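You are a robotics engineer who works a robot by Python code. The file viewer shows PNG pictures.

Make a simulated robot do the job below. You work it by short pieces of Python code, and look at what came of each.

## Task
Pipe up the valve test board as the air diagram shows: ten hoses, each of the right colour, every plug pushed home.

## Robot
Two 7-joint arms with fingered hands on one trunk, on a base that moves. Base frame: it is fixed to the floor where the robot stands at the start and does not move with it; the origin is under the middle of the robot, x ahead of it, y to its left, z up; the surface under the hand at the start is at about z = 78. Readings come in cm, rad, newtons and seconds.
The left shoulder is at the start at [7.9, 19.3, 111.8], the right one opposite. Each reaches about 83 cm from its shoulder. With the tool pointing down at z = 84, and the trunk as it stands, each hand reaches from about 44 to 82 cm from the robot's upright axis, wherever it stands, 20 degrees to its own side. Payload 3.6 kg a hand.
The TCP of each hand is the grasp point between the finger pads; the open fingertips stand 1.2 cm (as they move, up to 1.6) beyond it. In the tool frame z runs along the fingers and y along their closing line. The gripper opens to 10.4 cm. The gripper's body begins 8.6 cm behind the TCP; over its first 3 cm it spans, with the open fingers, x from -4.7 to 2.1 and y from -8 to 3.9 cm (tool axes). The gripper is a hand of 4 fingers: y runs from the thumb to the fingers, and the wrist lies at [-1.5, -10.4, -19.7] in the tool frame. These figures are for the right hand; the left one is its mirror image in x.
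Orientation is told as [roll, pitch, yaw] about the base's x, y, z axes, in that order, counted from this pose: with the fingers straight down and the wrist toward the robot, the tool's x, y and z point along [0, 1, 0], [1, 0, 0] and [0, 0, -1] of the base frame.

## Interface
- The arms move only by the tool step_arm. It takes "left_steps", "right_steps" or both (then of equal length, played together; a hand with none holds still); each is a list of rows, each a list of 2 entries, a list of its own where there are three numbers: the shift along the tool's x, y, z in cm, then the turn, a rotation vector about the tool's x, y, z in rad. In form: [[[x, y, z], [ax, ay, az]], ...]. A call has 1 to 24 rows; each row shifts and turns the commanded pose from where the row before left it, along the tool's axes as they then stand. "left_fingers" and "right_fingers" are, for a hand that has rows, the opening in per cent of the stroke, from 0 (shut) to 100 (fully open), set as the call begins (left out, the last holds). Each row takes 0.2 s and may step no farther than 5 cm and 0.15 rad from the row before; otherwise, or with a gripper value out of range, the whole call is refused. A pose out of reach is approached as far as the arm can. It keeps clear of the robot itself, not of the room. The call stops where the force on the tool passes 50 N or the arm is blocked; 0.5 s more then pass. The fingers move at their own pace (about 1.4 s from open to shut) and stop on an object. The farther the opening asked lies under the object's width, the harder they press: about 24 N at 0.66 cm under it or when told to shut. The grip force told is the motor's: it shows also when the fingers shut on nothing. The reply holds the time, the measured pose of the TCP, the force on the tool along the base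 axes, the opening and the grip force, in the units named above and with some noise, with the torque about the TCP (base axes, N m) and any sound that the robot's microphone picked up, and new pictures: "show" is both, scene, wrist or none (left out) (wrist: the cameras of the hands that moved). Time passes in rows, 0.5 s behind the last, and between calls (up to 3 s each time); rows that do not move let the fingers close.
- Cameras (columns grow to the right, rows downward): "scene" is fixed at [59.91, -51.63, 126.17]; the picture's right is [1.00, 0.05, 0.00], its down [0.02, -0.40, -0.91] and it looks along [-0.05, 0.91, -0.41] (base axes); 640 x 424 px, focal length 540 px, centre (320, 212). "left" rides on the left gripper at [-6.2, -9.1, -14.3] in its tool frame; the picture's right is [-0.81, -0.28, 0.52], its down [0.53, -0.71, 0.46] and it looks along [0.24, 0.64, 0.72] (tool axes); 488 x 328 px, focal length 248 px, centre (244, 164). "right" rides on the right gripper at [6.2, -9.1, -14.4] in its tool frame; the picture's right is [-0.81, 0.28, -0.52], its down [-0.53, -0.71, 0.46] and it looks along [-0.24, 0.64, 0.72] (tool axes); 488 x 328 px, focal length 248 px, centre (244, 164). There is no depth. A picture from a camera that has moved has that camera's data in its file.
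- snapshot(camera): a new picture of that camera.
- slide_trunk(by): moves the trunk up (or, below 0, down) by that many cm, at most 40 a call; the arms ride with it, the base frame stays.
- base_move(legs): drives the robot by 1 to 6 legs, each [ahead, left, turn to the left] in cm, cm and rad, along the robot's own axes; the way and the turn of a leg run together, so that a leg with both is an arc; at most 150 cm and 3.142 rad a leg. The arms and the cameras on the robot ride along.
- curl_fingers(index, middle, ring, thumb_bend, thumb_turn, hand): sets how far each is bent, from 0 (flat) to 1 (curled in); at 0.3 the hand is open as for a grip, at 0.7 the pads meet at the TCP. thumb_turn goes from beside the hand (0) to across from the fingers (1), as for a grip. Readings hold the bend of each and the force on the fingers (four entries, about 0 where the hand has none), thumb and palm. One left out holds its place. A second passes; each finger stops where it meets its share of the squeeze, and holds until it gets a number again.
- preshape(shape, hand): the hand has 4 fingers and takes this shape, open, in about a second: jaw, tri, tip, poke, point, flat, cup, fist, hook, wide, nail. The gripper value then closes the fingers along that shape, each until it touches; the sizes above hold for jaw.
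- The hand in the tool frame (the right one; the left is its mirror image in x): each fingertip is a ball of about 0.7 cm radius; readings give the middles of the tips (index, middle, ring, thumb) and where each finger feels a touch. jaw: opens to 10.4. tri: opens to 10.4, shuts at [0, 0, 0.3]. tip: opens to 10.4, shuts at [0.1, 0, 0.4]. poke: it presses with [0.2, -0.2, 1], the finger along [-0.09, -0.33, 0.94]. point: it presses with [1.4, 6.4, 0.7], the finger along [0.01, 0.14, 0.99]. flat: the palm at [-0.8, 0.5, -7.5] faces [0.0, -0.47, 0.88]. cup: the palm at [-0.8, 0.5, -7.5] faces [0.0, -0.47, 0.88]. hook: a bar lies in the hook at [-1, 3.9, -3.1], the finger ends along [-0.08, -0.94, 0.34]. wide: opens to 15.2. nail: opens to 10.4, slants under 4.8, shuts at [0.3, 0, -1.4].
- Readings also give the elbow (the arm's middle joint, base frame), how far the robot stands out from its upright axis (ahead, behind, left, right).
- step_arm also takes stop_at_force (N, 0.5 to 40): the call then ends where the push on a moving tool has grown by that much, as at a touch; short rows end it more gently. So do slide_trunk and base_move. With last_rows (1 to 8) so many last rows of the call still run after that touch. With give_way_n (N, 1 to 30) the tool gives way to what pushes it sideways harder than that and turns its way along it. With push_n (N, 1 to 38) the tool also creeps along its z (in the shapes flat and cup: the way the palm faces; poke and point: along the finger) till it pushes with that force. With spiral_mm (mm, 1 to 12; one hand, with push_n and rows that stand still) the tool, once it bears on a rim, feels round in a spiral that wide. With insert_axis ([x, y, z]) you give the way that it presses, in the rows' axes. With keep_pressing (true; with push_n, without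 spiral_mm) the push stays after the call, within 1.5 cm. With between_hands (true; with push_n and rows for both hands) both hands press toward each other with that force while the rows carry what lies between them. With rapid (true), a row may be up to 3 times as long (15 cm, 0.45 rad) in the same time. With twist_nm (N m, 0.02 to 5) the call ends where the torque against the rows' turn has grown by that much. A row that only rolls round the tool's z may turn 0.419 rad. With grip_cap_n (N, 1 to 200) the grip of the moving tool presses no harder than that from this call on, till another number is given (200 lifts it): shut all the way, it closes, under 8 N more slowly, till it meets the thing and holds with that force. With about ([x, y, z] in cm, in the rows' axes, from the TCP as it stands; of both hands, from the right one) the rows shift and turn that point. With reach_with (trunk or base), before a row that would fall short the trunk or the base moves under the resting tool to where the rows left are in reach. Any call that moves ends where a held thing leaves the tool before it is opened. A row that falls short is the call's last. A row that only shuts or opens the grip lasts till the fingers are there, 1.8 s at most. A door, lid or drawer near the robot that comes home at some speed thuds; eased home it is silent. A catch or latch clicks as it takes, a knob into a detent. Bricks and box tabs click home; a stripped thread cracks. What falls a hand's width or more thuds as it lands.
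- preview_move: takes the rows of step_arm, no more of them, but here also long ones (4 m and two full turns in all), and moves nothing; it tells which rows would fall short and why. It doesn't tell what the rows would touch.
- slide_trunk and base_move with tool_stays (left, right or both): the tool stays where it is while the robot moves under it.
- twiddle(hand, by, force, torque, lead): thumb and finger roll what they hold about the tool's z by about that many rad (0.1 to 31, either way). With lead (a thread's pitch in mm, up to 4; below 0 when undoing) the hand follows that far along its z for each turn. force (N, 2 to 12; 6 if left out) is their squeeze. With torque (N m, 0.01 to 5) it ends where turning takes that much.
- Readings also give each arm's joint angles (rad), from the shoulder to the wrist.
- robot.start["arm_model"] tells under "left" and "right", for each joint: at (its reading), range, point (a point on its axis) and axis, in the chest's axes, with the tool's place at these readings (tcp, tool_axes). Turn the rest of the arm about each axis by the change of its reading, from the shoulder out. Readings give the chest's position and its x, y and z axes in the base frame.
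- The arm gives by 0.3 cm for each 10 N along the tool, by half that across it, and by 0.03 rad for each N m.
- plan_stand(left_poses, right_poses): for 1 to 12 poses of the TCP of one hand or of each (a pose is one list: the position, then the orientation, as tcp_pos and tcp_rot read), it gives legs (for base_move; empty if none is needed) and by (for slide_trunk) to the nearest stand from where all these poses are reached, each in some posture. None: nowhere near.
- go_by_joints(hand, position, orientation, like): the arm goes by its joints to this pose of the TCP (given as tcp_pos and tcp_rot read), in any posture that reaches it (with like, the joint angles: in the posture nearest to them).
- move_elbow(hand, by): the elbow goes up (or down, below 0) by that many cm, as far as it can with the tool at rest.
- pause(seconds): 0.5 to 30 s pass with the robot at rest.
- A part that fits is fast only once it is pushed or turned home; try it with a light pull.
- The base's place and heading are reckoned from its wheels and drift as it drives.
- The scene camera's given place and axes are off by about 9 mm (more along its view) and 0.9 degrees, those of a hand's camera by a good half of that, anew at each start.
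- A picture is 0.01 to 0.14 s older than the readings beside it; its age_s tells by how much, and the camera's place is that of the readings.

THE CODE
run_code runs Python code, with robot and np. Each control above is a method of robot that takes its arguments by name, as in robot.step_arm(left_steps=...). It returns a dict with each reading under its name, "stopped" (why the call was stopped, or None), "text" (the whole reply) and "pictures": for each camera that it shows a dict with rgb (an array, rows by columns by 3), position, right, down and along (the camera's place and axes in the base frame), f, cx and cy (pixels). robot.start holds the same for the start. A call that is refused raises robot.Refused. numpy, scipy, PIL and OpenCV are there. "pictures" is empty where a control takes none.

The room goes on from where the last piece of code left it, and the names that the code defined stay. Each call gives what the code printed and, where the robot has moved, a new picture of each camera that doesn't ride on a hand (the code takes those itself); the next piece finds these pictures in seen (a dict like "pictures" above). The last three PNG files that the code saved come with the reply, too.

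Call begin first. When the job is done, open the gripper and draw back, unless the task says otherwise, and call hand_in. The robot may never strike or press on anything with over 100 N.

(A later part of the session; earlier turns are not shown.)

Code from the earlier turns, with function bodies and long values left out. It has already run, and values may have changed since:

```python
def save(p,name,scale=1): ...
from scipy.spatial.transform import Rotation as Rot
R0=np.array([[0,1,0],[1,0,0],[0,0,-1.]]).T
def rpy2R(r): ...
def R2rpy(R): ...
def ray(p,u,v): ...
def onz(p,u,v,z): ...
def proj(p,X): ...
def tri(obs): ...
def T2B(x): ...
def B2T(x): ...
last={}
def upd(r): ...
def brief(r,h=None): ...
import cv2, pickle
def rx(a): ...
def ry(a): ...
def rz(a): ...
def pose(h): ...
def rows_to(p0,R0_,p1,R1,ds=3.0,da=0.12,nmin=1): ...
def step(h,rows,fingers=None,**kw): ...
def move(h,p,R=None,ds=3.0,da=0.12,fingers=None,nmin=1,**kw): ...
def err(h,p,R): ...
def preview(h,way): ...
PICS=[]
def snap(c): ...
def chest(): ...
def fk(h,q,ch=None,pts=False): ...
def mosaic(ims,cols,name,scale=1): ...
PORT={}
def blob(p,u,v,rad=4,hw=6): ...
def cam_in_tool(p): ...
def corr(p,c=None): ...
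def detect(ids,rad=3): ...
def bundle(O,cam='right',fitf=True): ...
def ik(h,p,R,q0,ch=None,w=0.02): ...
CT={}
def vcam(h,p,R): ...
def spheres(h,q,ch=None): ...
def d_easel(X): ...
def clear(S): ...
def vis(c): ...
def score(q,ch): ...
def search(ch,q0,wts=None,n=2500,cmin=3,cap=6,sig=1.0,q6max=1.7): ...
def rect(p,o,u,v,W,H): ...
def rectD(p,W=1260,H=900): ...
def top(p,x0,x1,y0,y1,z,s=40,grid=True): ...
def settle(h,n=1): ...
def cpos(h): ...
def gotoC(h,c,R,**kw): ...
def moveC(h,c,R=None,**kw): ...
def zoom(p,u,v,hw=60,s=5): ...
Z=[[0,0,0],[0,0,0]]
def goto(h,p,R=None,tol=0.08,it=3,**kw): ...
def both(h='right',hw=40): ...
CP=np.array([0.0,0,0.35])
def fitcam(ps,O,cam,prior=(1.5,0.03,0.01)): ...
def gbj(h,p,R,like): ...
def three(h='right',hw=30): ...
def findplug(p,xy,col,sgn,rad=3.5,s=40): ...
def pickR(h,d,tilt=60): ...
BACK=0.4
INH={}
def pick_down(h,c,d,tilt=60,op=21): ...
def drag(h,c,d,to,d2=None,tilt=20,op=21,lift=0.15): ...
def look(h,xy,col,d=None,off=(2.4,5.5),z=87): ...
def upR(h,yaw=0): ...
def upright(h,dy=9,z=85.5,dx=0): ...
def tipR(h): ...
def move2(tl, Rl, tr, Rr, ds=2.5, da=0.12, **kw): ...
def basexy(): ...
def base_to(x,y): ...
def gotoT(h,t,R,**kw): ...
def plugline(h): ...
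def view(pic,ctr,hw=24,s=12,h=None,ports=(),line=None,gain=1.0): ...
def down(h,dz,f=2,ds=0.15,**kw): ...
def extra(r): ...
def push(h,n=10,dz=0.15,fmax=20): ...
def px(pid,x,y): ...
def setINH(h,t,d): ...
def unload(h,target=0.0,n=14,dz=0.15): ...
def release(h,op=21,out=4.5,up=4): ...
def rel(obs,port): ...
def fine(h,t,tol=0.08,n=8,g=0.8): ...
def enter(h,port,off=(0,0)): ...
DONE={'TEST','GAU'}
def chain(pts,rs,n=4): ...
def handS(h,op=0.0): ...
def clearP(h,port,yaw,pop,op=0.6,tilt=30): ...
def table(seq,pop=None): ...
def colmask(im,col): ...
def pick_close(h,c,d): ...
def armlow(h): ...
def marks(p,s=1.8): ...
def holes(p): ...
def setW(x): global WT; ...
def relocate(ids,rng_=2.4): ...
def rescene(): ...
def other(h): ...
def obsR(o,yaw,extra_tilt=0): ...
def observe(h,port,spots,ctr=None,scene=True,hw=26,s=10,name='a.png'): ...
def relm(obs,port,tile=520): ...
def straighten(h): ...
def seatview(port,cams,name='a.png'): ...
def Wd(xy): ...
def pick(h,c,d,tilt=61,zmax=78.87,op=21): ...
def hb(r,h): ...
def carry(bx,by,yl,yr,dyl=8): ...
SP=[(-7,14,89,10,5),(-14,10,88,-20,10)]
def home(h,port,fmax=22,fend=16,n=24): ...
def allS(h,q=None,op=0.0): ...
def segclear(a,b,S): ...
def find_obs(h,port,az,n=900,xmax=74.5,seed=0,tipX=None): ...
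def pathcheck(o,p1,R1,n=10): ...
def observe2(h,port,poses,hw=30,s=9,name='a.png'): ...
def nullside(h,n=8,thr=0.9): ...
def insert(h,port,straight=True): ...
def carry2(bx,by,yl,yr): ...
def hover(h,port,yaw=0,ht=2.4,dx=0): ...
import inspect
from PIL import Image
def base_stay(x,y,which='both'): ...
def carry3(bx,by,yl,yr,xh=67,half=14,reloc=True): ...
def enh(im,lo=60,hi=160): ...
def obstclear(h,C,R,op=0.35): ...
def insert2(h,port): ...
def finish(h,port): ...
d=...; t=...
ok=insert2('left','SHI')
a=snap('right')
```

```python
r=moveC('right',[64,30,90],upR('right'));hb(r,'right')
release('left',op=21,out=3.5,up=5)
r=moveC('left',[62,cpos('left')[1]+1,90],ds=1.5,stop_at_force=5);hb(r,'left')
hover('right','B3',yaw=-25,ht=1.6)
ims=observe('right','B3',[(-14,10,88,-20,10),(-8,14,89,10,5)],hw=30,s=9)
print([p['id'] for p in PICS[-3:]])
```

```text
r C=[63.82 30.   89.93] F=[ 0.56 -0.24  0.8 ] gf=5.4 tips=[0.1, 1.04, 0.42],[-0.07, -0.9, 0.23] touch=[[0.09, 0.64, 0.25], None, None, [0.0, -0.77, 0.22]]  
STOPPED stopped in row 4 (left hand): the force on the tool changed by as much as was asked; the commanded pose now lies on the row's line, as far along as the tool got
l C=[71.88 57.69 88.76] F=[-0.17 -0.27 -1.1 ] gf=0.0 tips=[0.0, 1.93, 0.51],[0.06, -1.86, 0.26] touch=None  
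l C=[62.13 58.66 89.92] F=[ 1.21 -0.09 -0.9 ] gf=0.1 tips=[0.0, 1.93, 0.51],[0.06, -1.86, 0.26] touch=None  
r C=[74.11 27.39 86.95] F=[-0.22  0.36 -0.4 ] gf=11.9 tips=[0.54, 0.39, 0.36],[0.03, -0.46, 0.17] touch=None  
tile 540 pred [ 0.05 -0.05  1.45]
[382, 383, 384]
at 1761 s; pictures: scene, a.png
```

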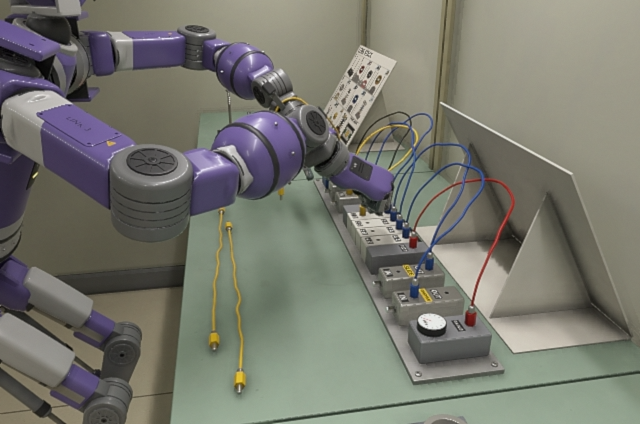

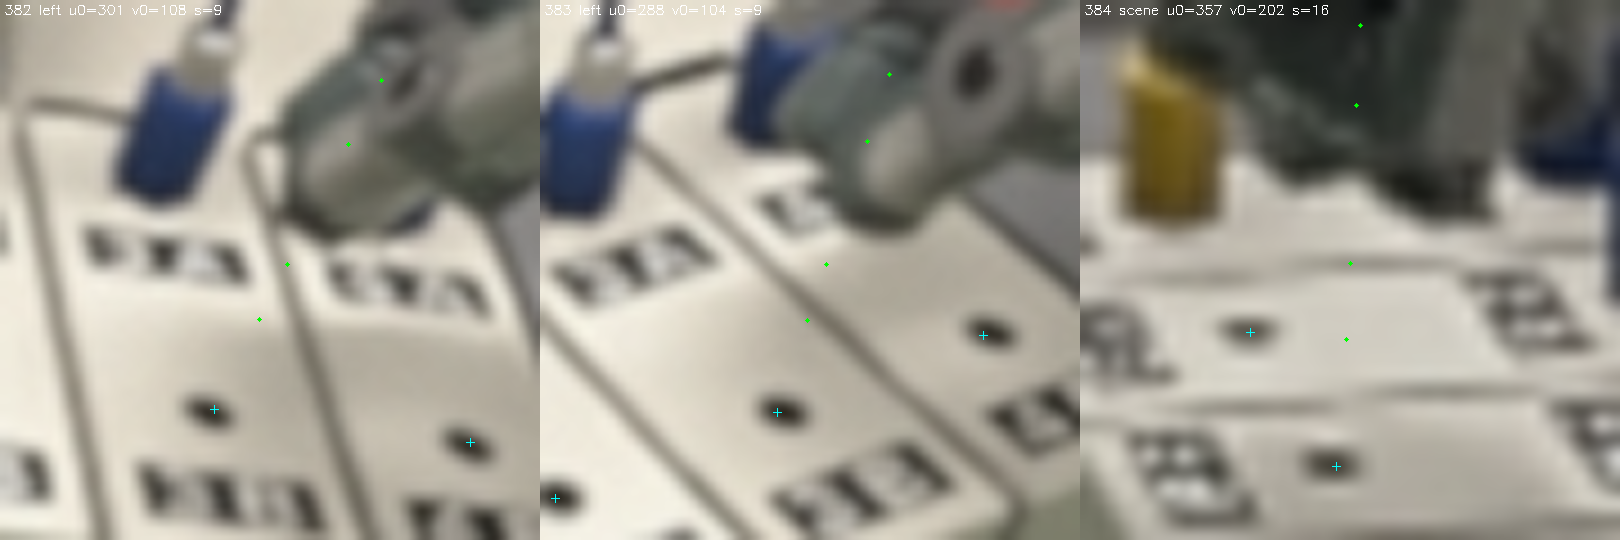

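```python
INH.pop('right',None)
s=snap('scene');a=snap('left');b=snap('right')
Image.fromarray(cv2.resize(s['rgb'][50:260,200:460],None,fx=5,fy=5,interpolation=cv2.INTER_CUBIC)).save('s.png')
mosaic([cv2.resize(x['rgb'],None,fx=1.6,fy=1.6,interpolation=cv2.INTER_CUBIC) for x in (a,b)],2,'a.png')
print(cpos('left'),cpos('right'));hb(last,'left') if 'stopped' in last else None
```

```text
[65.79 41.35 89.02] [73.92 27.2  86.9 ]
l C=[65.79 41.35 89.02] F=[ 0.49 -0.12 -0.6 ] gf=0.0 tips=[-0.01, 1.84, 0.31],[0.06, -1.86, 0.26] touch=[[-0.12, 0.77, 0.31], None, None, [-0.14, -0.46, 0.29]]
at 1761 s; pictures: s.png, a.png
```

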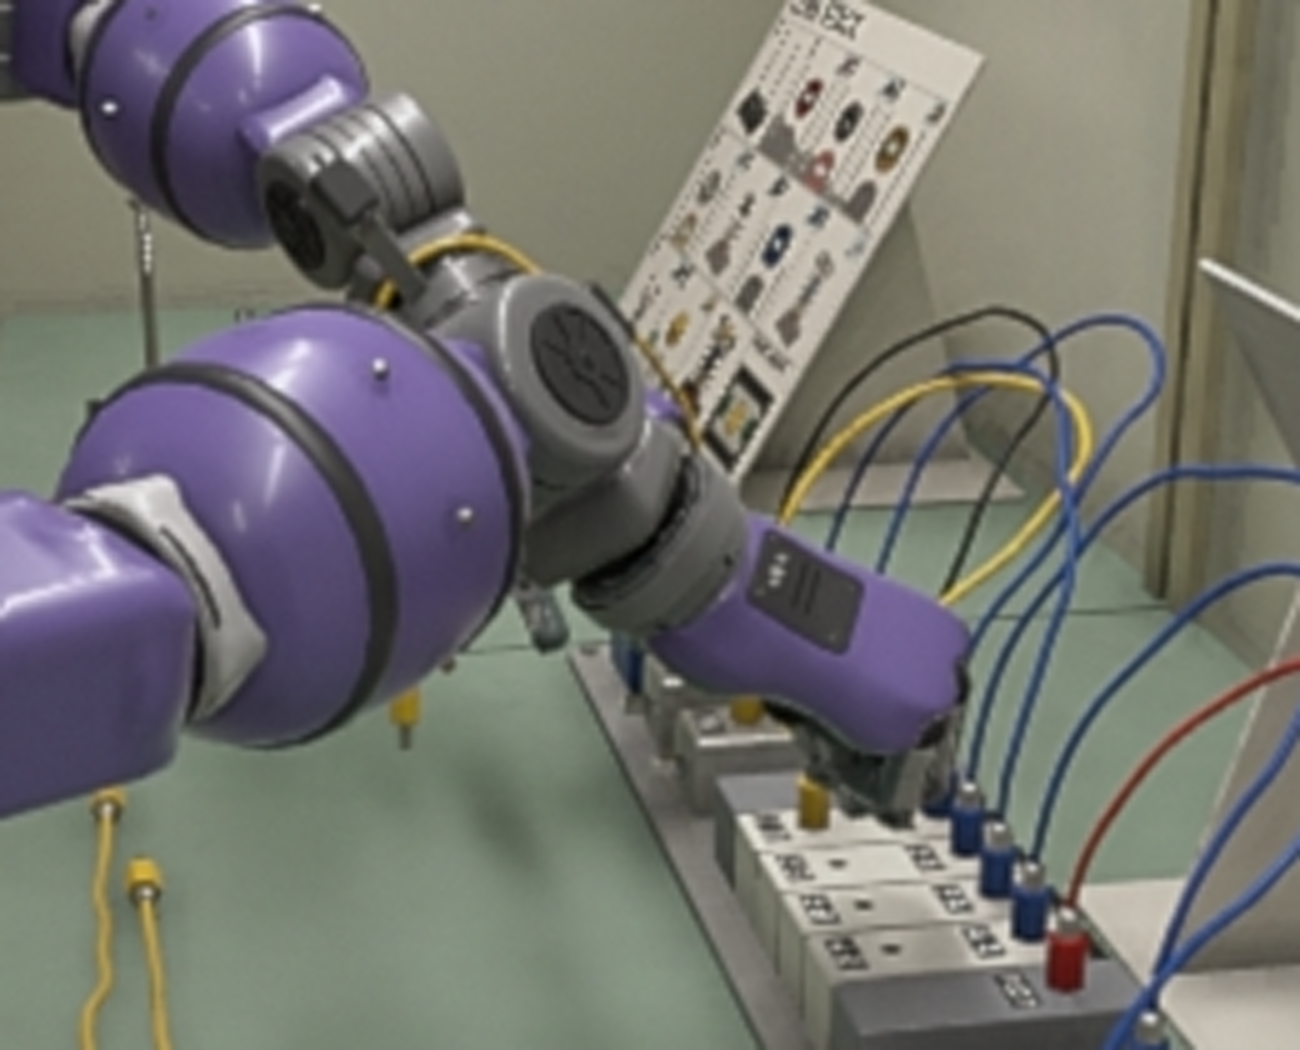

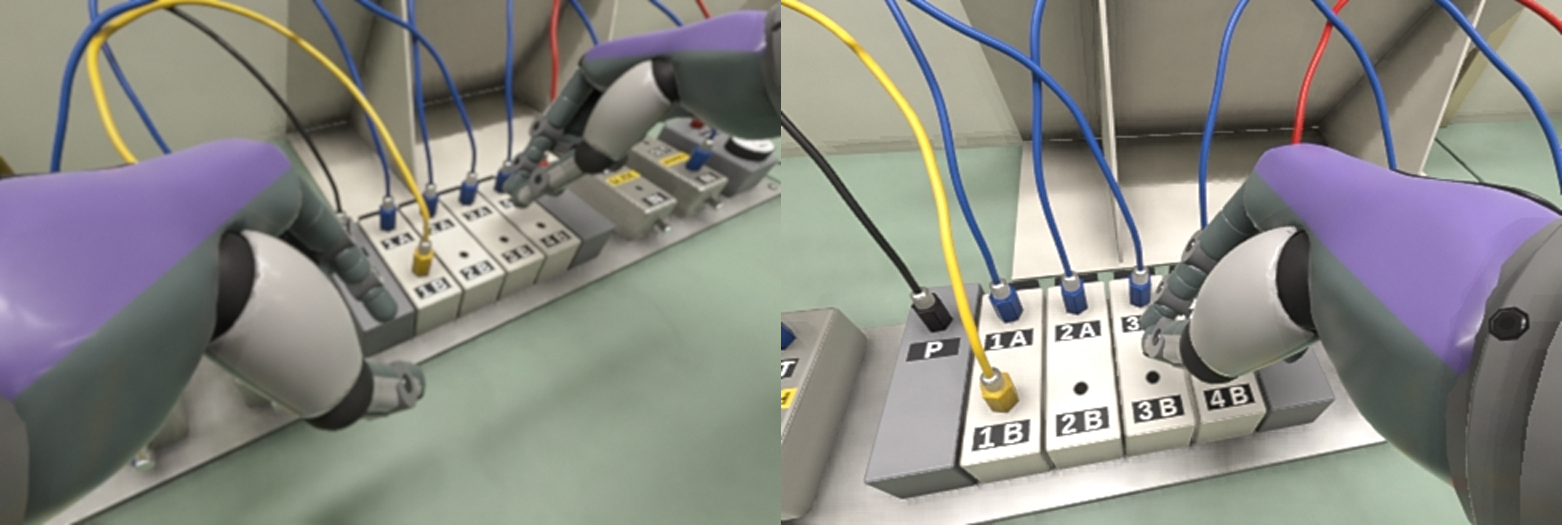

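```python
r=moveC('right',[66,22,91],fingers=23,ds=1.5,stop_at_force=5);hb(r,'right')
pl,Rl=pose('left');W=pl+Rl@np.array([0,-7,-14.]);print('left flange',W,'cam',pl+Rl@np.array([-6.2,-9.1,-14.3]),np.degrees(R2rpy(Rl)))
CT['right']=cam_in_tool(corr([p for p in PICS if p['cam']=='right'][-1]))
T0=np.array([57,48,92.])
for yaw in (0,20,40,60):
    for roll in (30,50,70):
        R=rz(yaw)@rx(roll)@R0;p=np.array([58,27,92.]);c=vcam('right',p,R)
        print(yaw,roll,c['position'].round(0),np.round(proj(c,T0)),np.round(proj(c,W+[0,0,5])),np.round(proj(c,np.array([56,48,81.]))),np.round(pathcheck('right',p,R),1))
```

```text
r C=[66.04 21.94 91.17] F=[ 0.13 -0.75  0.2 ] gf=0.1 tips=[0.02, 1.87, 0.39],[-0.01, -1.99, 0.24] touch=None  
left flange [ 60.25  50.57 100.82] cam [ 57.32  46.07 104.58] [-34.55  -0.17 -10.  ]
0 30 [ 49.  25. 107.] [-13. 152.] [-200. -100.] [ 51. 226.] [13.7  9.6  0. ]
0 50 [ 49.  20. 106.] [ 49. 204.] [-80.  63.] [112. 261.] [13.6  9.6  0. ]
0 70 [ 49.  15. 102.] [104. 240.] [  3. 148.] [168. 287.] [13.6  9.5  0. ]
20 30 [ 50.  22. 107.] [ 63. 104.] [ -12. -101.] [ 98. 179.] [13.2  9.1  0. ]
20 50 [ 52.  17. 106.] [101. 155.] [22. 21.] [145. 213.] [13.1  9.1  0. ]
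20 70 [ 54.  13. 102.] [141. 191.] [ 64. 100.] [192. 239.] [13.1  9.   0. ]
40 30 [ 53.  20. 107.] [131.  78.] [110. -99.] [146. 149.] [12.8  9.1  0. ]
40 50 [ 56.  16. 106.] [151. 120.] [101. -11.] [182. 179.] [12.9  9.1  0. ]
40 70 [ 59.  12. 102.] [177. 152.] [115.  56.] [220. 201.] [12.8  9.   0. ]
60 30 [ 56.  18. 107.] [192.  67.] [208. -95.] [194. 134.] [12.4  9.1  0. ]
60 50 [ 60.  16. 106.] [200.  95.] [174. -41.] [221. 156.] [12.4  9.   0. ]
60 70 [ 64.  14. 102.] [215. 118.] [163.  12.] [253. 171.] [12.3  7.1  0. ]
at 1766 s; pictures: scene
```

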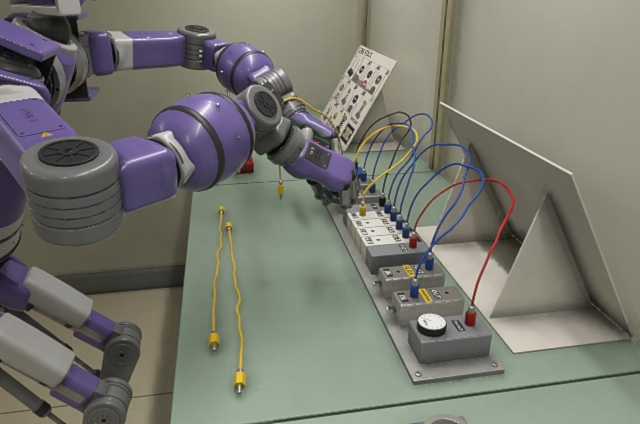

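```python
r=move('right',np.array([58,27,92.]),rz(25)@rx(72)@R0,ds=2,stop_at_force=6);r=settle('right',2);hb(r,'right')
b=snap('right');s=snap('scene')
Image.fromarray(cv2.resize(b['rgb'],None,fx=3,fy=3,interpolation=cv2.INTER_CUBIC)).save('a.png')
Image.fromarray(cv2.resize(s['rgb'][50:260,200:460],None,fx=5,fy=5,interpolation=cv2.INTER_CUBIC)).save('s.png');print(b['id'],s['id'])
```

```text
r C=[57.88 27.32 91.84] F=[ 0.27 -0.17 -0.1 ] gf=0.1 tips=[0.02, 1.87, 0.39],[-0.01, -1.99, 0.24] touch=None  
388 389
at 1771 s; pictures: scene, a.png, s.png
```

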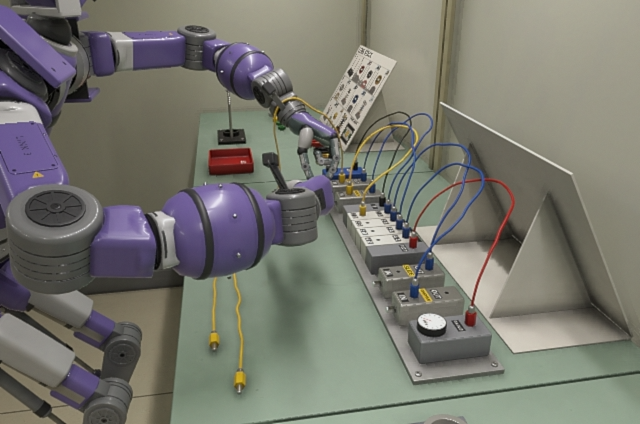

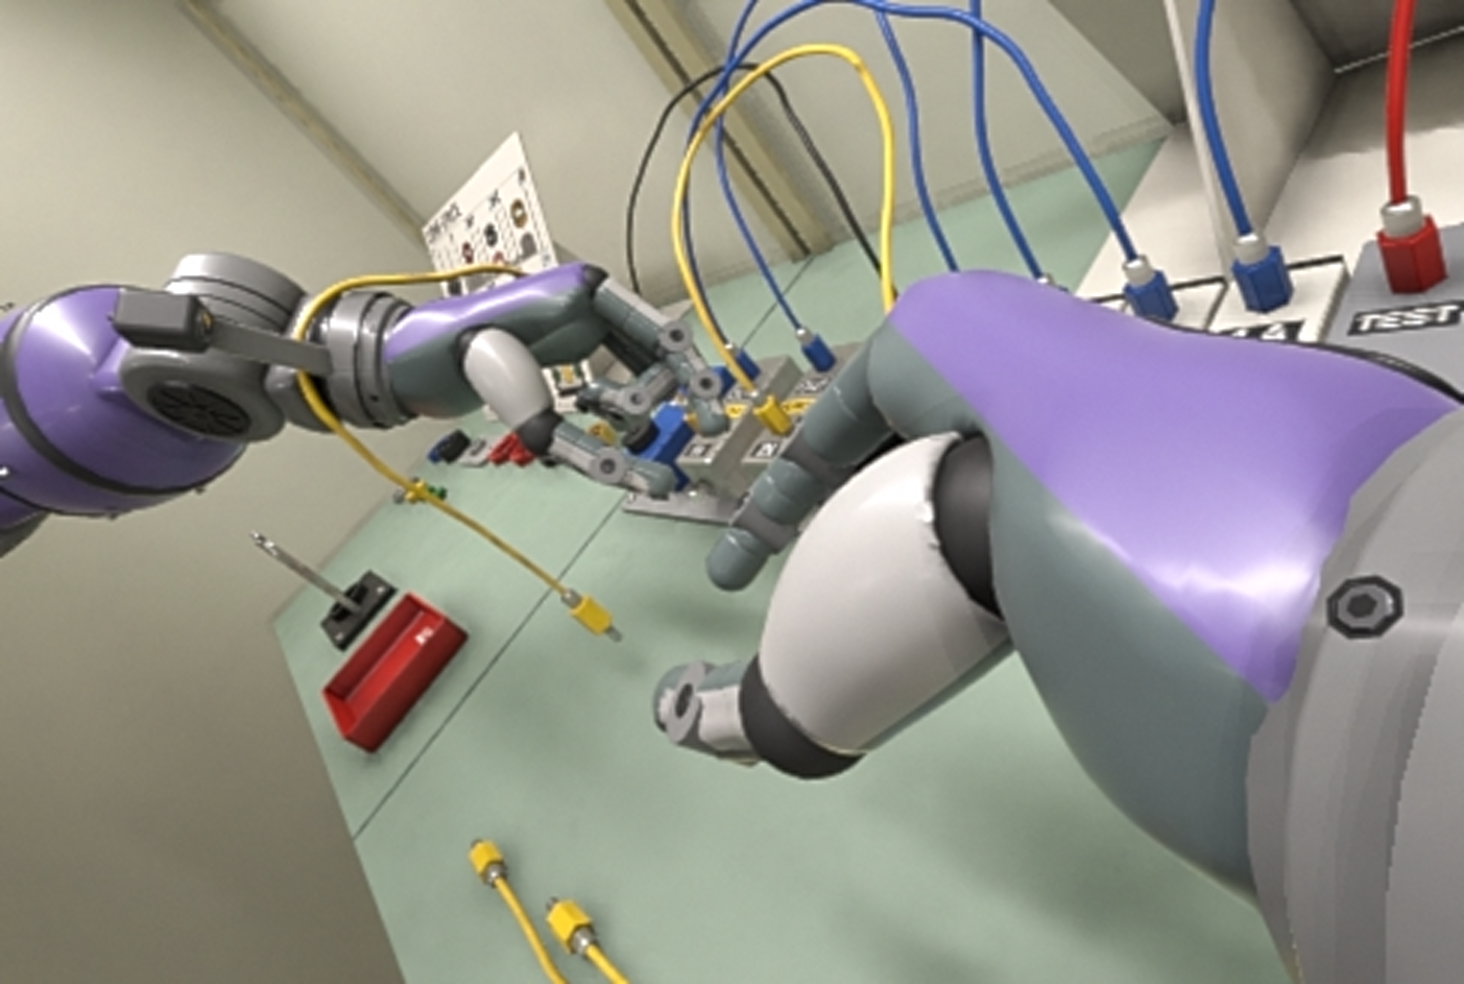

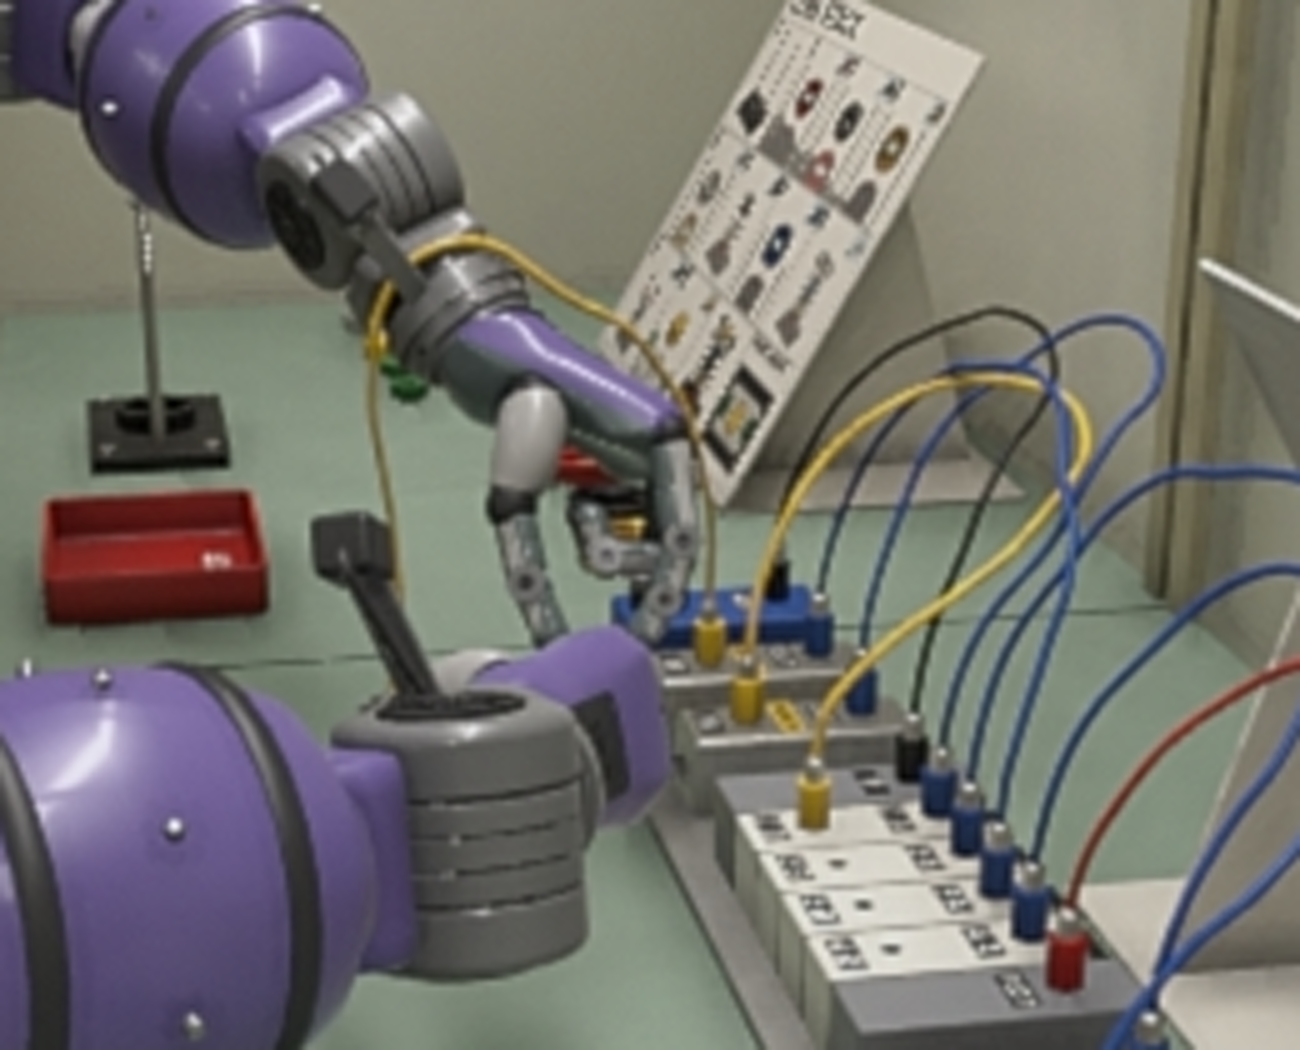

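```python
FL=np.array([1.5,-7,-14.])
sc=corr(s)
print('tray',onz(sc,209,172,78),onz(sc,253,172,78),onz(sc,211,150,81),'rings',onz(sc,328,163,78))
def tri2(o):
    X,res=tri([(corr(PICS[i]),u,v) for i,u,v in o]);print(X,res);return X
print(PICS[387]['cam'],PICS[388]['cam'],PICS[389]['cam'])
Xp=tri2([(388,593/3,614/3),(389,281,189)])
p,R=pose('left');print('flange',p+R@FL)
def moveFL(F,R,**k):
    r=move('left',np.asarray(F,float)-R@FL,R,ds=1,da=0.08,stop_at_force=5,**k);hb(r,'left');return r
def lookboth():
    b=snap('right');s=snap('scene')
    Image.fromarray(cv2.resize(b['rgb'][:, :330],None,fx=3,fy=3,interpolation=cv2.INTER_CUBIC)).save('a.png')
    Image.fromarray(cv2.resize(s['rgb'][50:260,200:460],None,fx=4,fy=4,interpolation=cv2.INTER_CUBIC)).save('s.png');print(b['id'],s['id'])
r=move('right',np.array([54,25,88.]),rz(15)@rx(72)@R0,ds=2,stop_at_force=6)
moveFL([56,54,99],rx(-10)@R0)
r=upd(robot.pause(seconds=1));lookboth()
```

```text
tray [41.55 79.94 78.  ] [53.31 78.1  78.  ] [42.03 90.41 81.  ] rings [74.6  82.55 78.  ]
right right scene
[58.74 51.67 82.8 ] [array([-0.1,  0.1]), array([ 0.1, -0. ])]
flange [60.48 51.79 99.96]
l C=[63.21 50.11 85.32] F=[ 0.33 -1.62 -0.1 ] gf=0.1 tips=[-0.01, 1.84, 0.31],[0.06, -1.86, 0.26] touch=None  
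390 391
at 1779 s; pictures: scene, a.png, s.png
```

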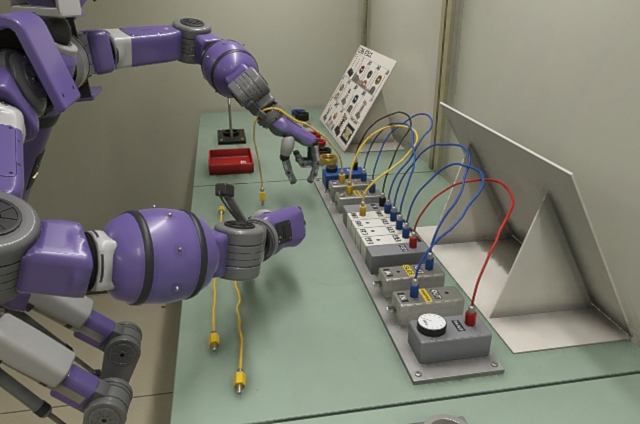

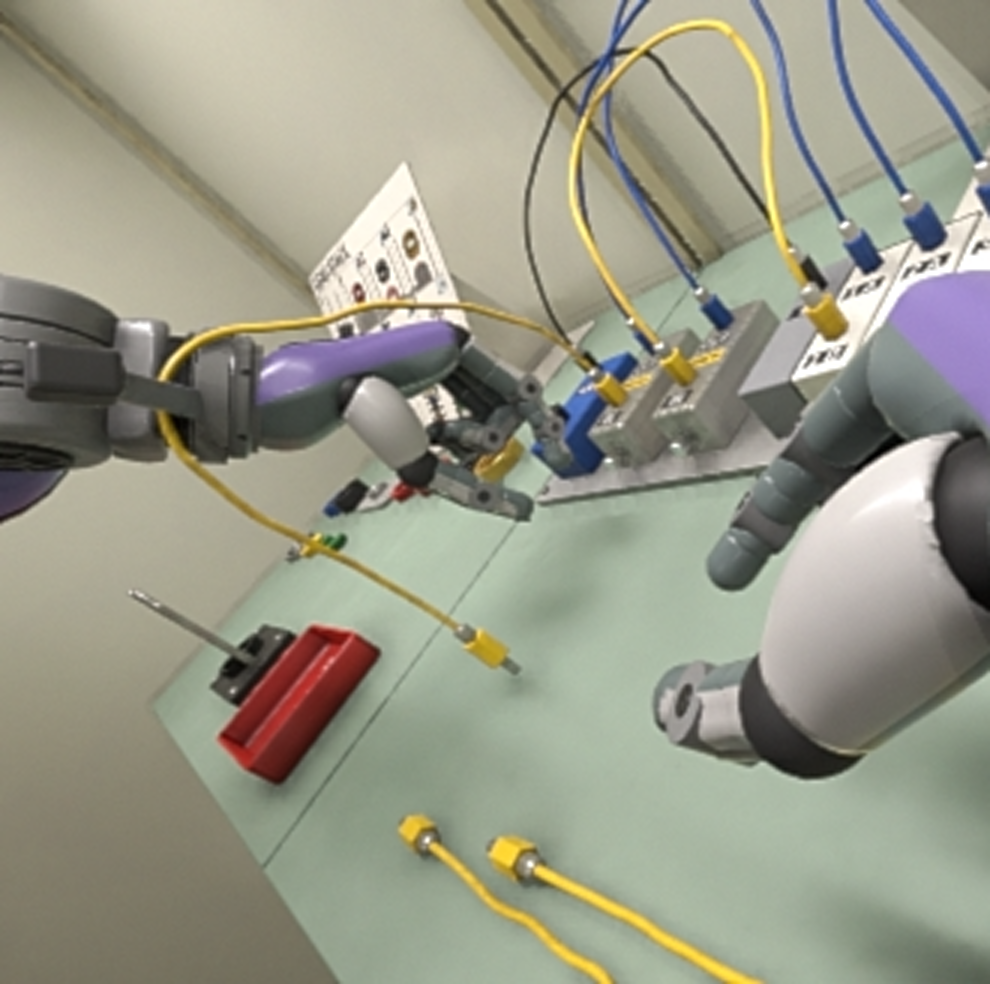

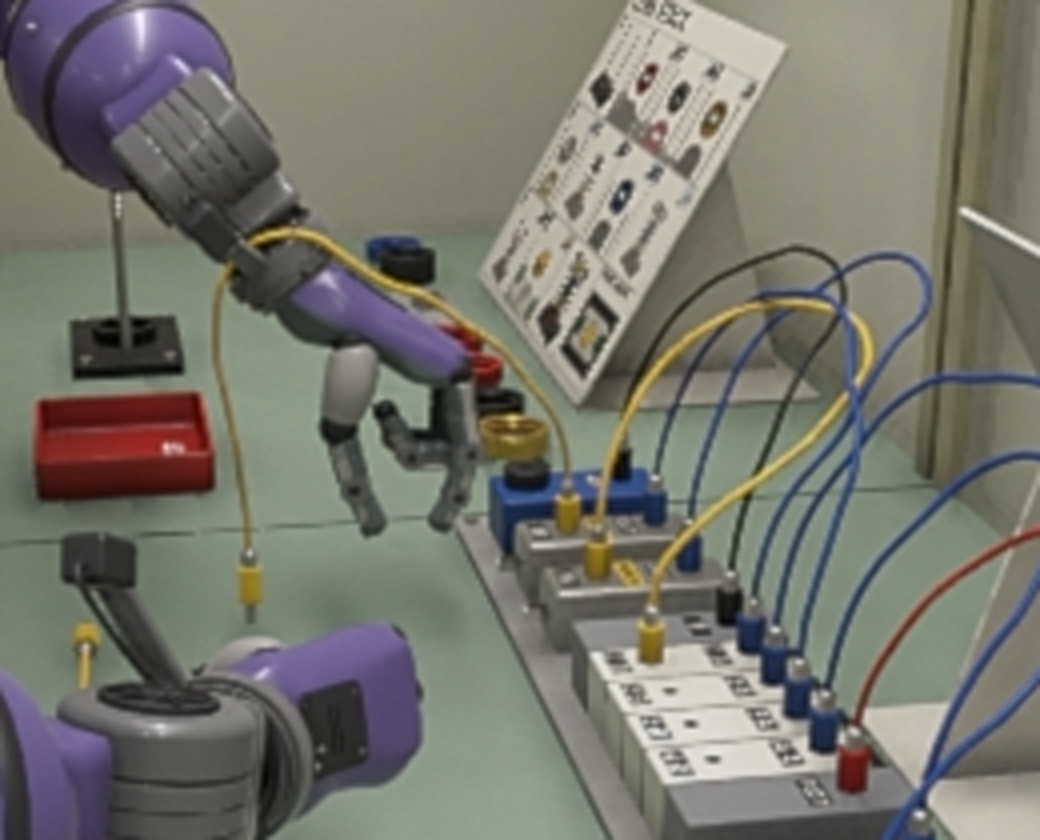

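```python
moveFL([57,57,101.5],rx(20)@R0)
r=upd(robot.pause(seconds=2));lookboth()
```

```text
l C=[64.01 60.63 87.37] F=[-0.32 -0.03  0.  ] gf=0.1 tips=[-0.01, 1.84, 0.31],[0.06, -1.86, 0.26] touch=None  
392 393
at 1786 s; pictures: scene, a.png, s.png
```

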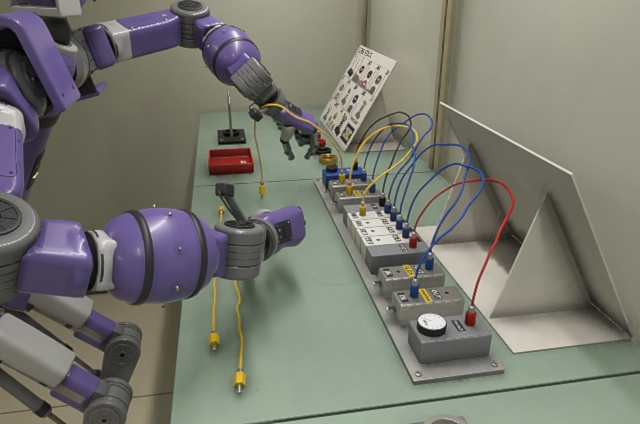

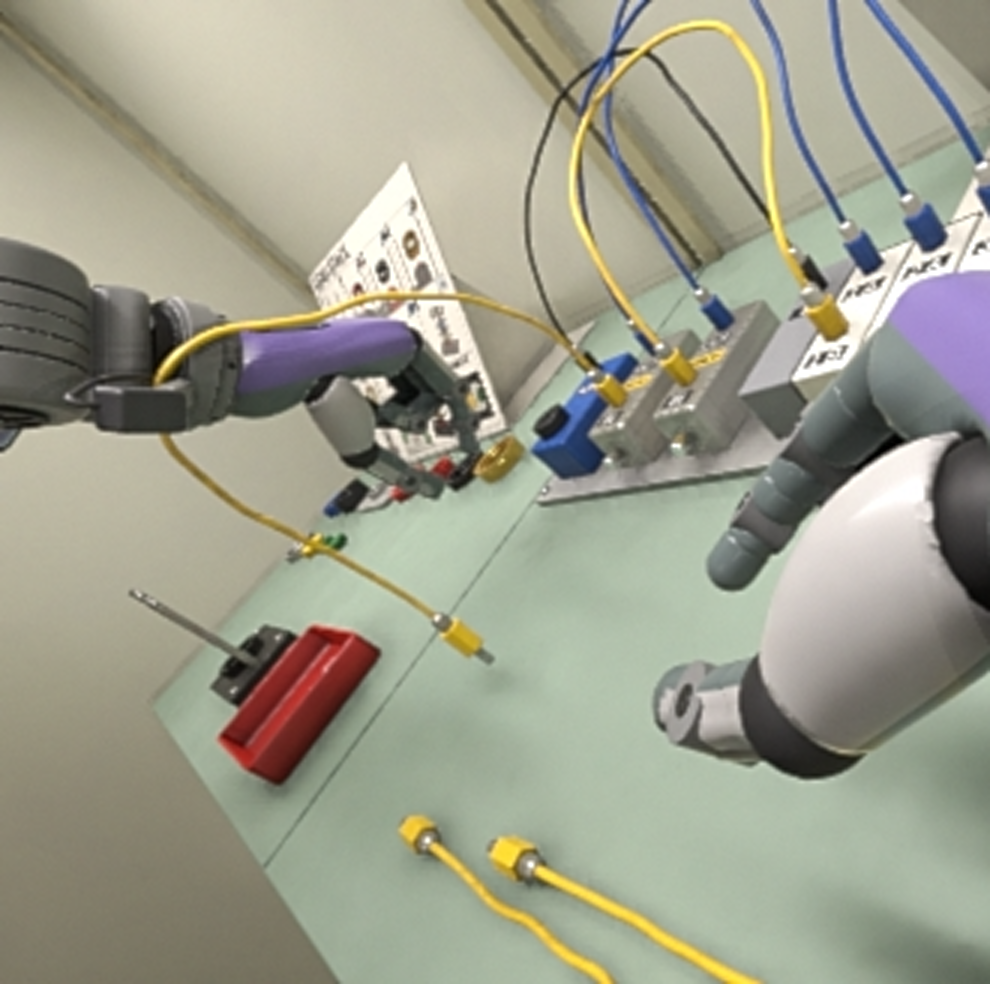

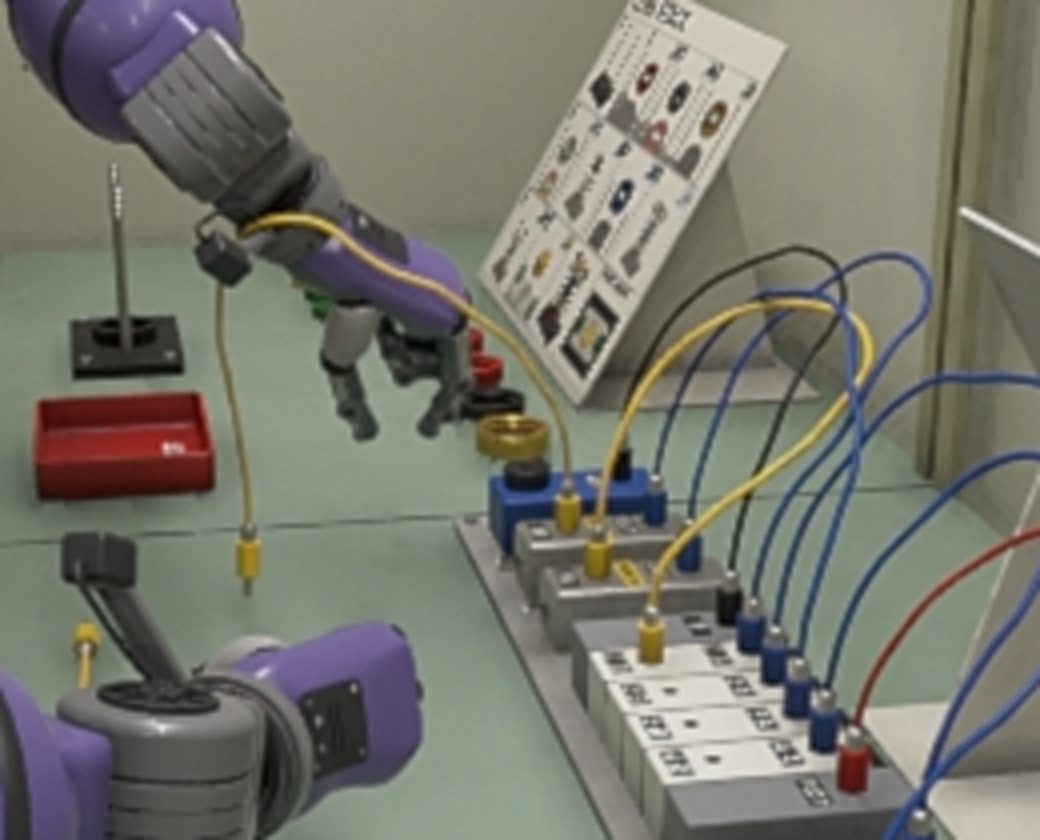

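```python
Xp=tri2([(392,461/3,638/3),(393,200+248/4,50+558/4)])
Rg=rx(30)@R0
ims=[];ids=[]
for C,R in (([Xp[0]+3,Xp[1]-13,Xp[2]+1.5],rz(5)@rx(40)@R0),([Xp[0]-4,Xp[1]-5,Xp[2]+0.5],rz(-10)@Rg)):
    p=np.array(C)-R@CP;c=pathcheck('right',p,R);print(np.round(c,1))
    if c[0]<1.5: break
    r=move('right',p,R,ds=1.5,stop_at_force=4);r=settle('right',3);hb(r,'right')
    b=snap('right');ims.append(view(b,Xp,30,9));ids.append(b['id'])
mosaic(ims,2,'a.png');print(ids)
```

```text
[54.55 53.96 82.07] [array([0.1, 0.1]), array([-0. , -0.1])]
[11.6  3.2  0. ]
r C=[57.51 40.86 83.74] F=[ 0.05  0.19 -0.2 ] gf=0.1 tips=[0.02, 1.87, 0.39],[-0.01, -1.99, 0.24] touch=None  
[6.8 2.2 0. ]
r C=[50.36 49.07 82.51] F=[-0.09 -0.39 -0.4 ] gf=0.0 tips=[0.02, 1.87, 0.39],[-0.01, -1.99, 0.24] touch=None  
[394, 395]
at 1799 s; pictures: scene, a.png
```

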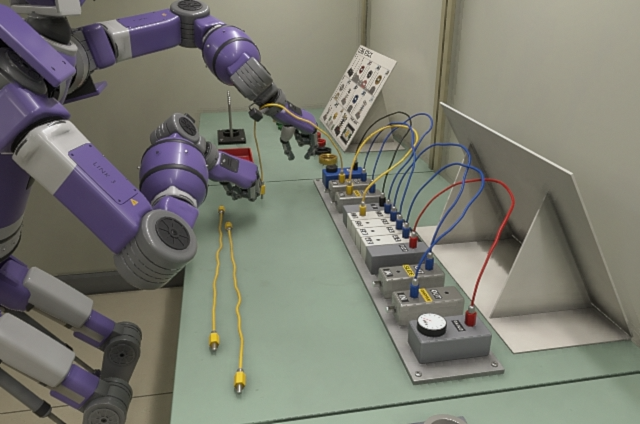

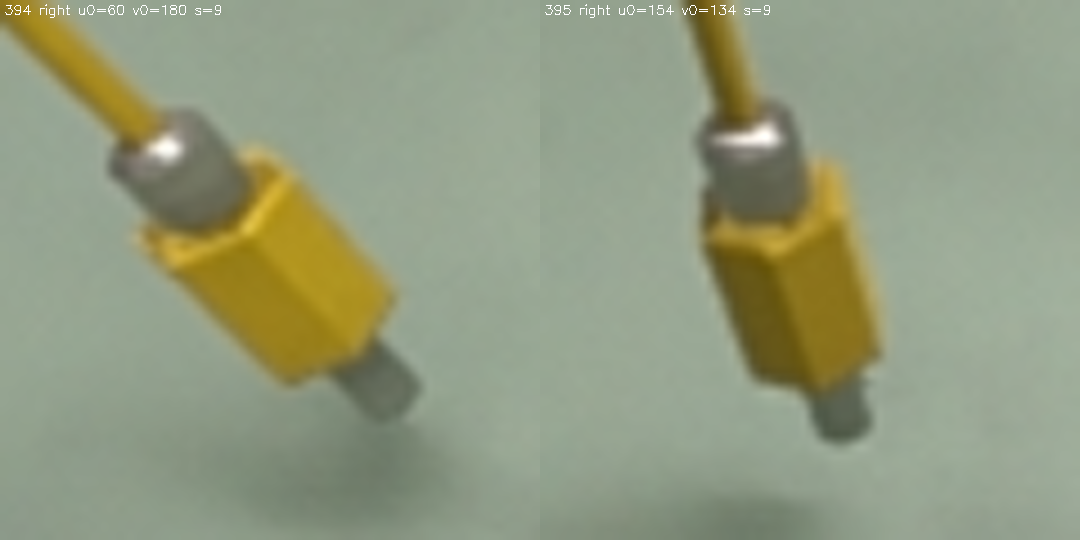

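```python
def T2(o): 
    X,res=tri([px(i,u%540,v) for i,u,v in o]);print(X,res);return X
tp=T2([(394,386,390),(395,841,418)]);fe=T2([(394,157,142),(395,745,128)])
ax=(tp-fe)/np.linalg.norm(tp-fe);print(ax,np.linalg.norm(tp-fe))
cb=tp-ax*(2.35-0.22);print('centre',cb);tpz=cb-ax*1.0
for i,u,v in ((394,245,232),(394,176,264),(394,285,172),(395,775,262),(395,707,240),(395,836,205)):
    q,uu,vv=px(i,u%540,v);X=onz(q,uu,vv,tpz[2]);e=X-tpz;print(i,np.degrees(np.arctan2(e[1],e[0])).round(),np.hypot(*e[:2]).round(2))
print(BACK)
```

```text
[54.49 53.99 79.93] [array([0.1, 0.4]), array([-0.1, -0.4])]
[54.75 54.41 83.78] [array([0.1, 0.3]), array([-0.1, -0.3])]
[-0.07 -0.11 -0.99] 3.873743467540223
centre [54.63 54.22 82.05]
394 -105.0 0.76
394 -153.0 0.77
394 -51.0 0.74
395 -159.0 0.95
395 155.0 0.78
395 -101.0 0.72
0.4
at 1799 s; pictures: none, as the robot has not moved
```

```python
v=np.cross([0,0,-1],ax);Rt=Rot.from_rotvec(v).as_matrix()@rz(-13)@rx(30)@R0
Cg=cb-0.35*ax;app=rz(-13)@np.array([0,1,0.])
print(np.round(pathcheck('right',Cg-Rt@CP,Rt),1))
r=moveC('right',Cg-3.5*app,Rt,fingers=27,ds=1);r=gotoC('right',Cg-3*app,Rt,tol=.1)
r=moveC('right',Cg,Rt,ds=0.4,stop_at_force=3);r=gotoC('right',Cg,Rt,tol=.07);r=settle('right',3);hb(r,'right');print(Cg)
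b=snap('right');s=snap('scene')
mosaic([view(b,Cg,30,9),view(s,Cg,18,15)],2,'a.png')
```

```text
[2.6 1.9 0. ]
r C=[54.69 54.23 82.43] F=[-0.24 -0.56  0.5 ] gf=0.1 tips=[-0.01, 2.05, 0.41],[-0.05, -2.18, 0.32] touch=None  
[54.66 54.26 82.39]
at 1807 s; pictures: scene, a.png
```

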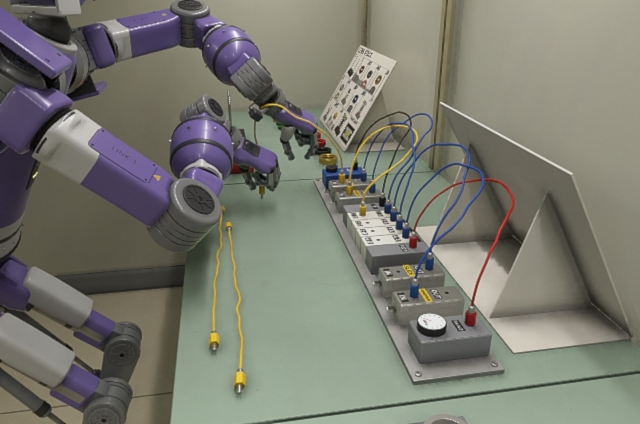

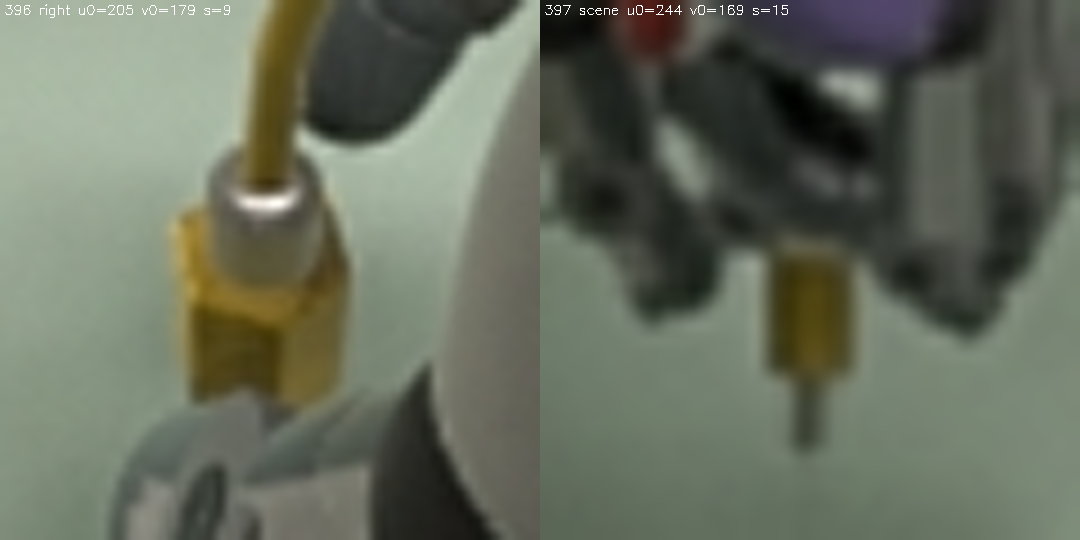

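```python
r=gotoC('right',Cg+0.18*ax,Rt,tol=.07)
r=step('right',[Z]*4,0,grip_cap_n=7);hb(r,'right')
r=step('right',[Z]*3,0,grip_cap_n=12);hb(r,'right')
p,R=pose('right');INH['right']=(R.T@(cb+2.35*ax-p),R.T@ax);print(INH)
b=snap('right');s=snap('scene')
mosaic([view(b,Cg,30,9,h='right'),view(s,Cg,18,15,h='right')],2,'a.png')
```

```text
r C=[54.56 54.13 82.24] F=[-0.03  0.32  0.4 ] gf=7.5 tips=[0.12, 0.99, 0.33],[-0.01, -1.33, 0.28] touch=[[0.16, 0.6, 0.43], None, None, [0.0, -0.7, 0.31]]  
r C=[54.56 54.13 82.24] F=[ 0.08 -0.53 -0.3 ] gf=11.9 tips=[0.12, 0.99, 0.33],[-0.01, -1.33, 0.28] touch=[[0.08, 0.61, 0.38], None, None, [-0.02, -0.72, 0.37]]  
{'right': (array([-1.17,  0.06,  2.59]), array([-0.51, -0.  ,  0.86]))}
at 1812 s; pictures: scene, a.png
```

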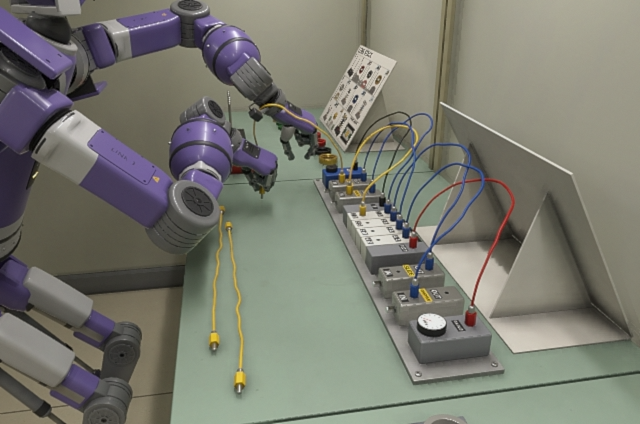

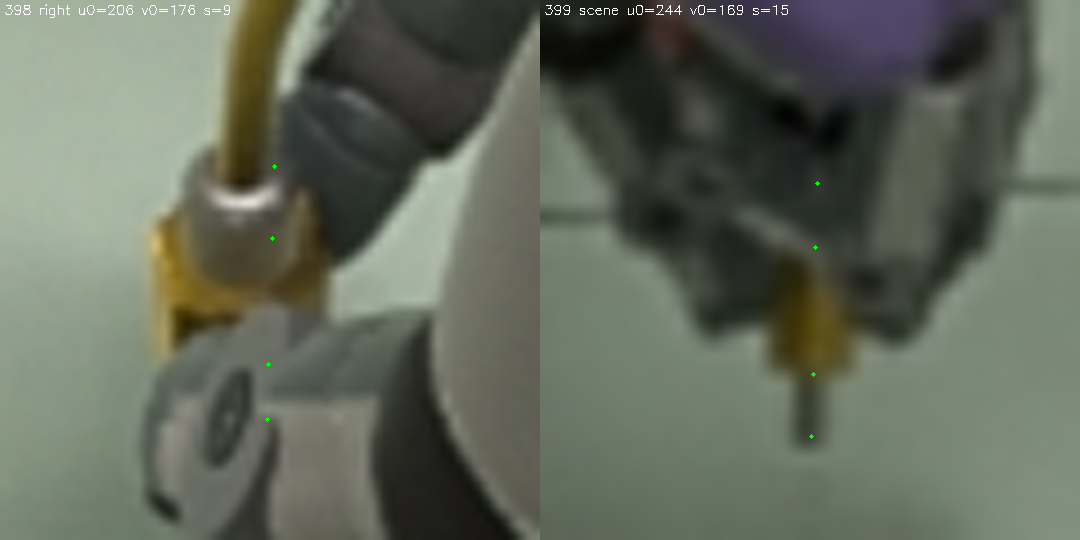

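```python
def check2(pl1,Rl1,pr1,Rr1,n=10):
    (pl0,Rl0),(pr0,Rr0)=pose('left'),pose('right');ql=np.array(last['left_joint angles']);qr=np.array(last['right_joint angles']);out=[]
    vl=Rot.from_matrix(Rl0.T@Rl1).as_rotvec();vr=Rot.from_matrix(Rr0.T@Rr1).as_rotvec()
    for t in np.linspace(0,1,n+1):
        ql,e1=ik('left',pl0+(pl1-pl0)*t,Rl0@Rot.from_rotvec(vl*t).as_matrix(),ql);qr,e2=ik('right',pr0+(pr1-pr0)*t,Rr0@Rot.from_rotvec(vr*t).as_matrix(),qr)
        A=np.vstack(allS('left',ql,.6));B=np.vstack(allS('right',qr,0))
        out.append((np.linalg.norm(A[:,None,:3]-B[None,:,:3],axis=2)-A[:,None,3]-B[None,:,3]).min())
    print(np.round(out,1),e1,e2)
Rl1=rx(45)@R0;pl1=np.array([60.5,60,101.])-Rl1@FL
Rr1=upR('right',-5);Cr1=np.array([51.5,53.5,84.5])
check2(pl1,Rl1,Cr1-Rr1@CP,Rr1)
print(pl1,pl1+Rl1@np.array([-6.2,-9.1,-14.3]))
```

```text
[2.7 2.8 2.9 2.9 3.  3.  3.1 3.2 3.3 3.5 3.7] 5.322475011408481e-07 6.115542244811865e-07
[67.5  68.84 90.04] [58.4  54.34 95.77]
at 1812 s; pictures: none, as the robot has not moved
```

```python
r=move2(pl1+Rl1@CP,Rl1,Cr1,Rr1,ds=0.7,da=0.05,stop_at_force=4) if 'k' in inspect.signature(move2).parameters or 'kw' in inspect.signature(move2).parameters else move2(pl1+Rl1@CP,Rl1,Cr1,Rr1)
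hb(r,'left');hb(r,'right');r=upd(robot.pause(seconds=1))
def look3():
    a=snap('left');b=snap('right');s=snap('scene')
    mosaic([cv2.resize(x['rgb'],None,fx=1.6,fy=1.6,interpolation=cv2.INTER_CUBIC) for x in (a,b)],2,'a.png')
    Image.fromarray(cv2.resize(s['rgb'][50:260,160:460],None,fx=4,fy=4,interpolation=cv2.INTER_CUBIC)).save('s.png');print(a['id'],b['id'],s['id'])
look3()
```

```text
l C=[67.44 68.92 89.78] F=[ 0.07  0.29 -0.4 ] gf=0.0 tips=[-0.01, 1.84, 0.31],[0.06, -1.86, 0.26] touch=None  
r C=[51.48 53.55 84.49] F=[-0.65 -0.15 -0.3 ] gf=11.8 tips=[0.12, 0.99, 0.33],[0.02, -1.2, 0.39] touch=[[0.08, 0.65, 0.42], None, None, [0.08, -0.69, 0.32]]  
400 401 402
at 1817 s; pictures: scene, a.png, s.png
```

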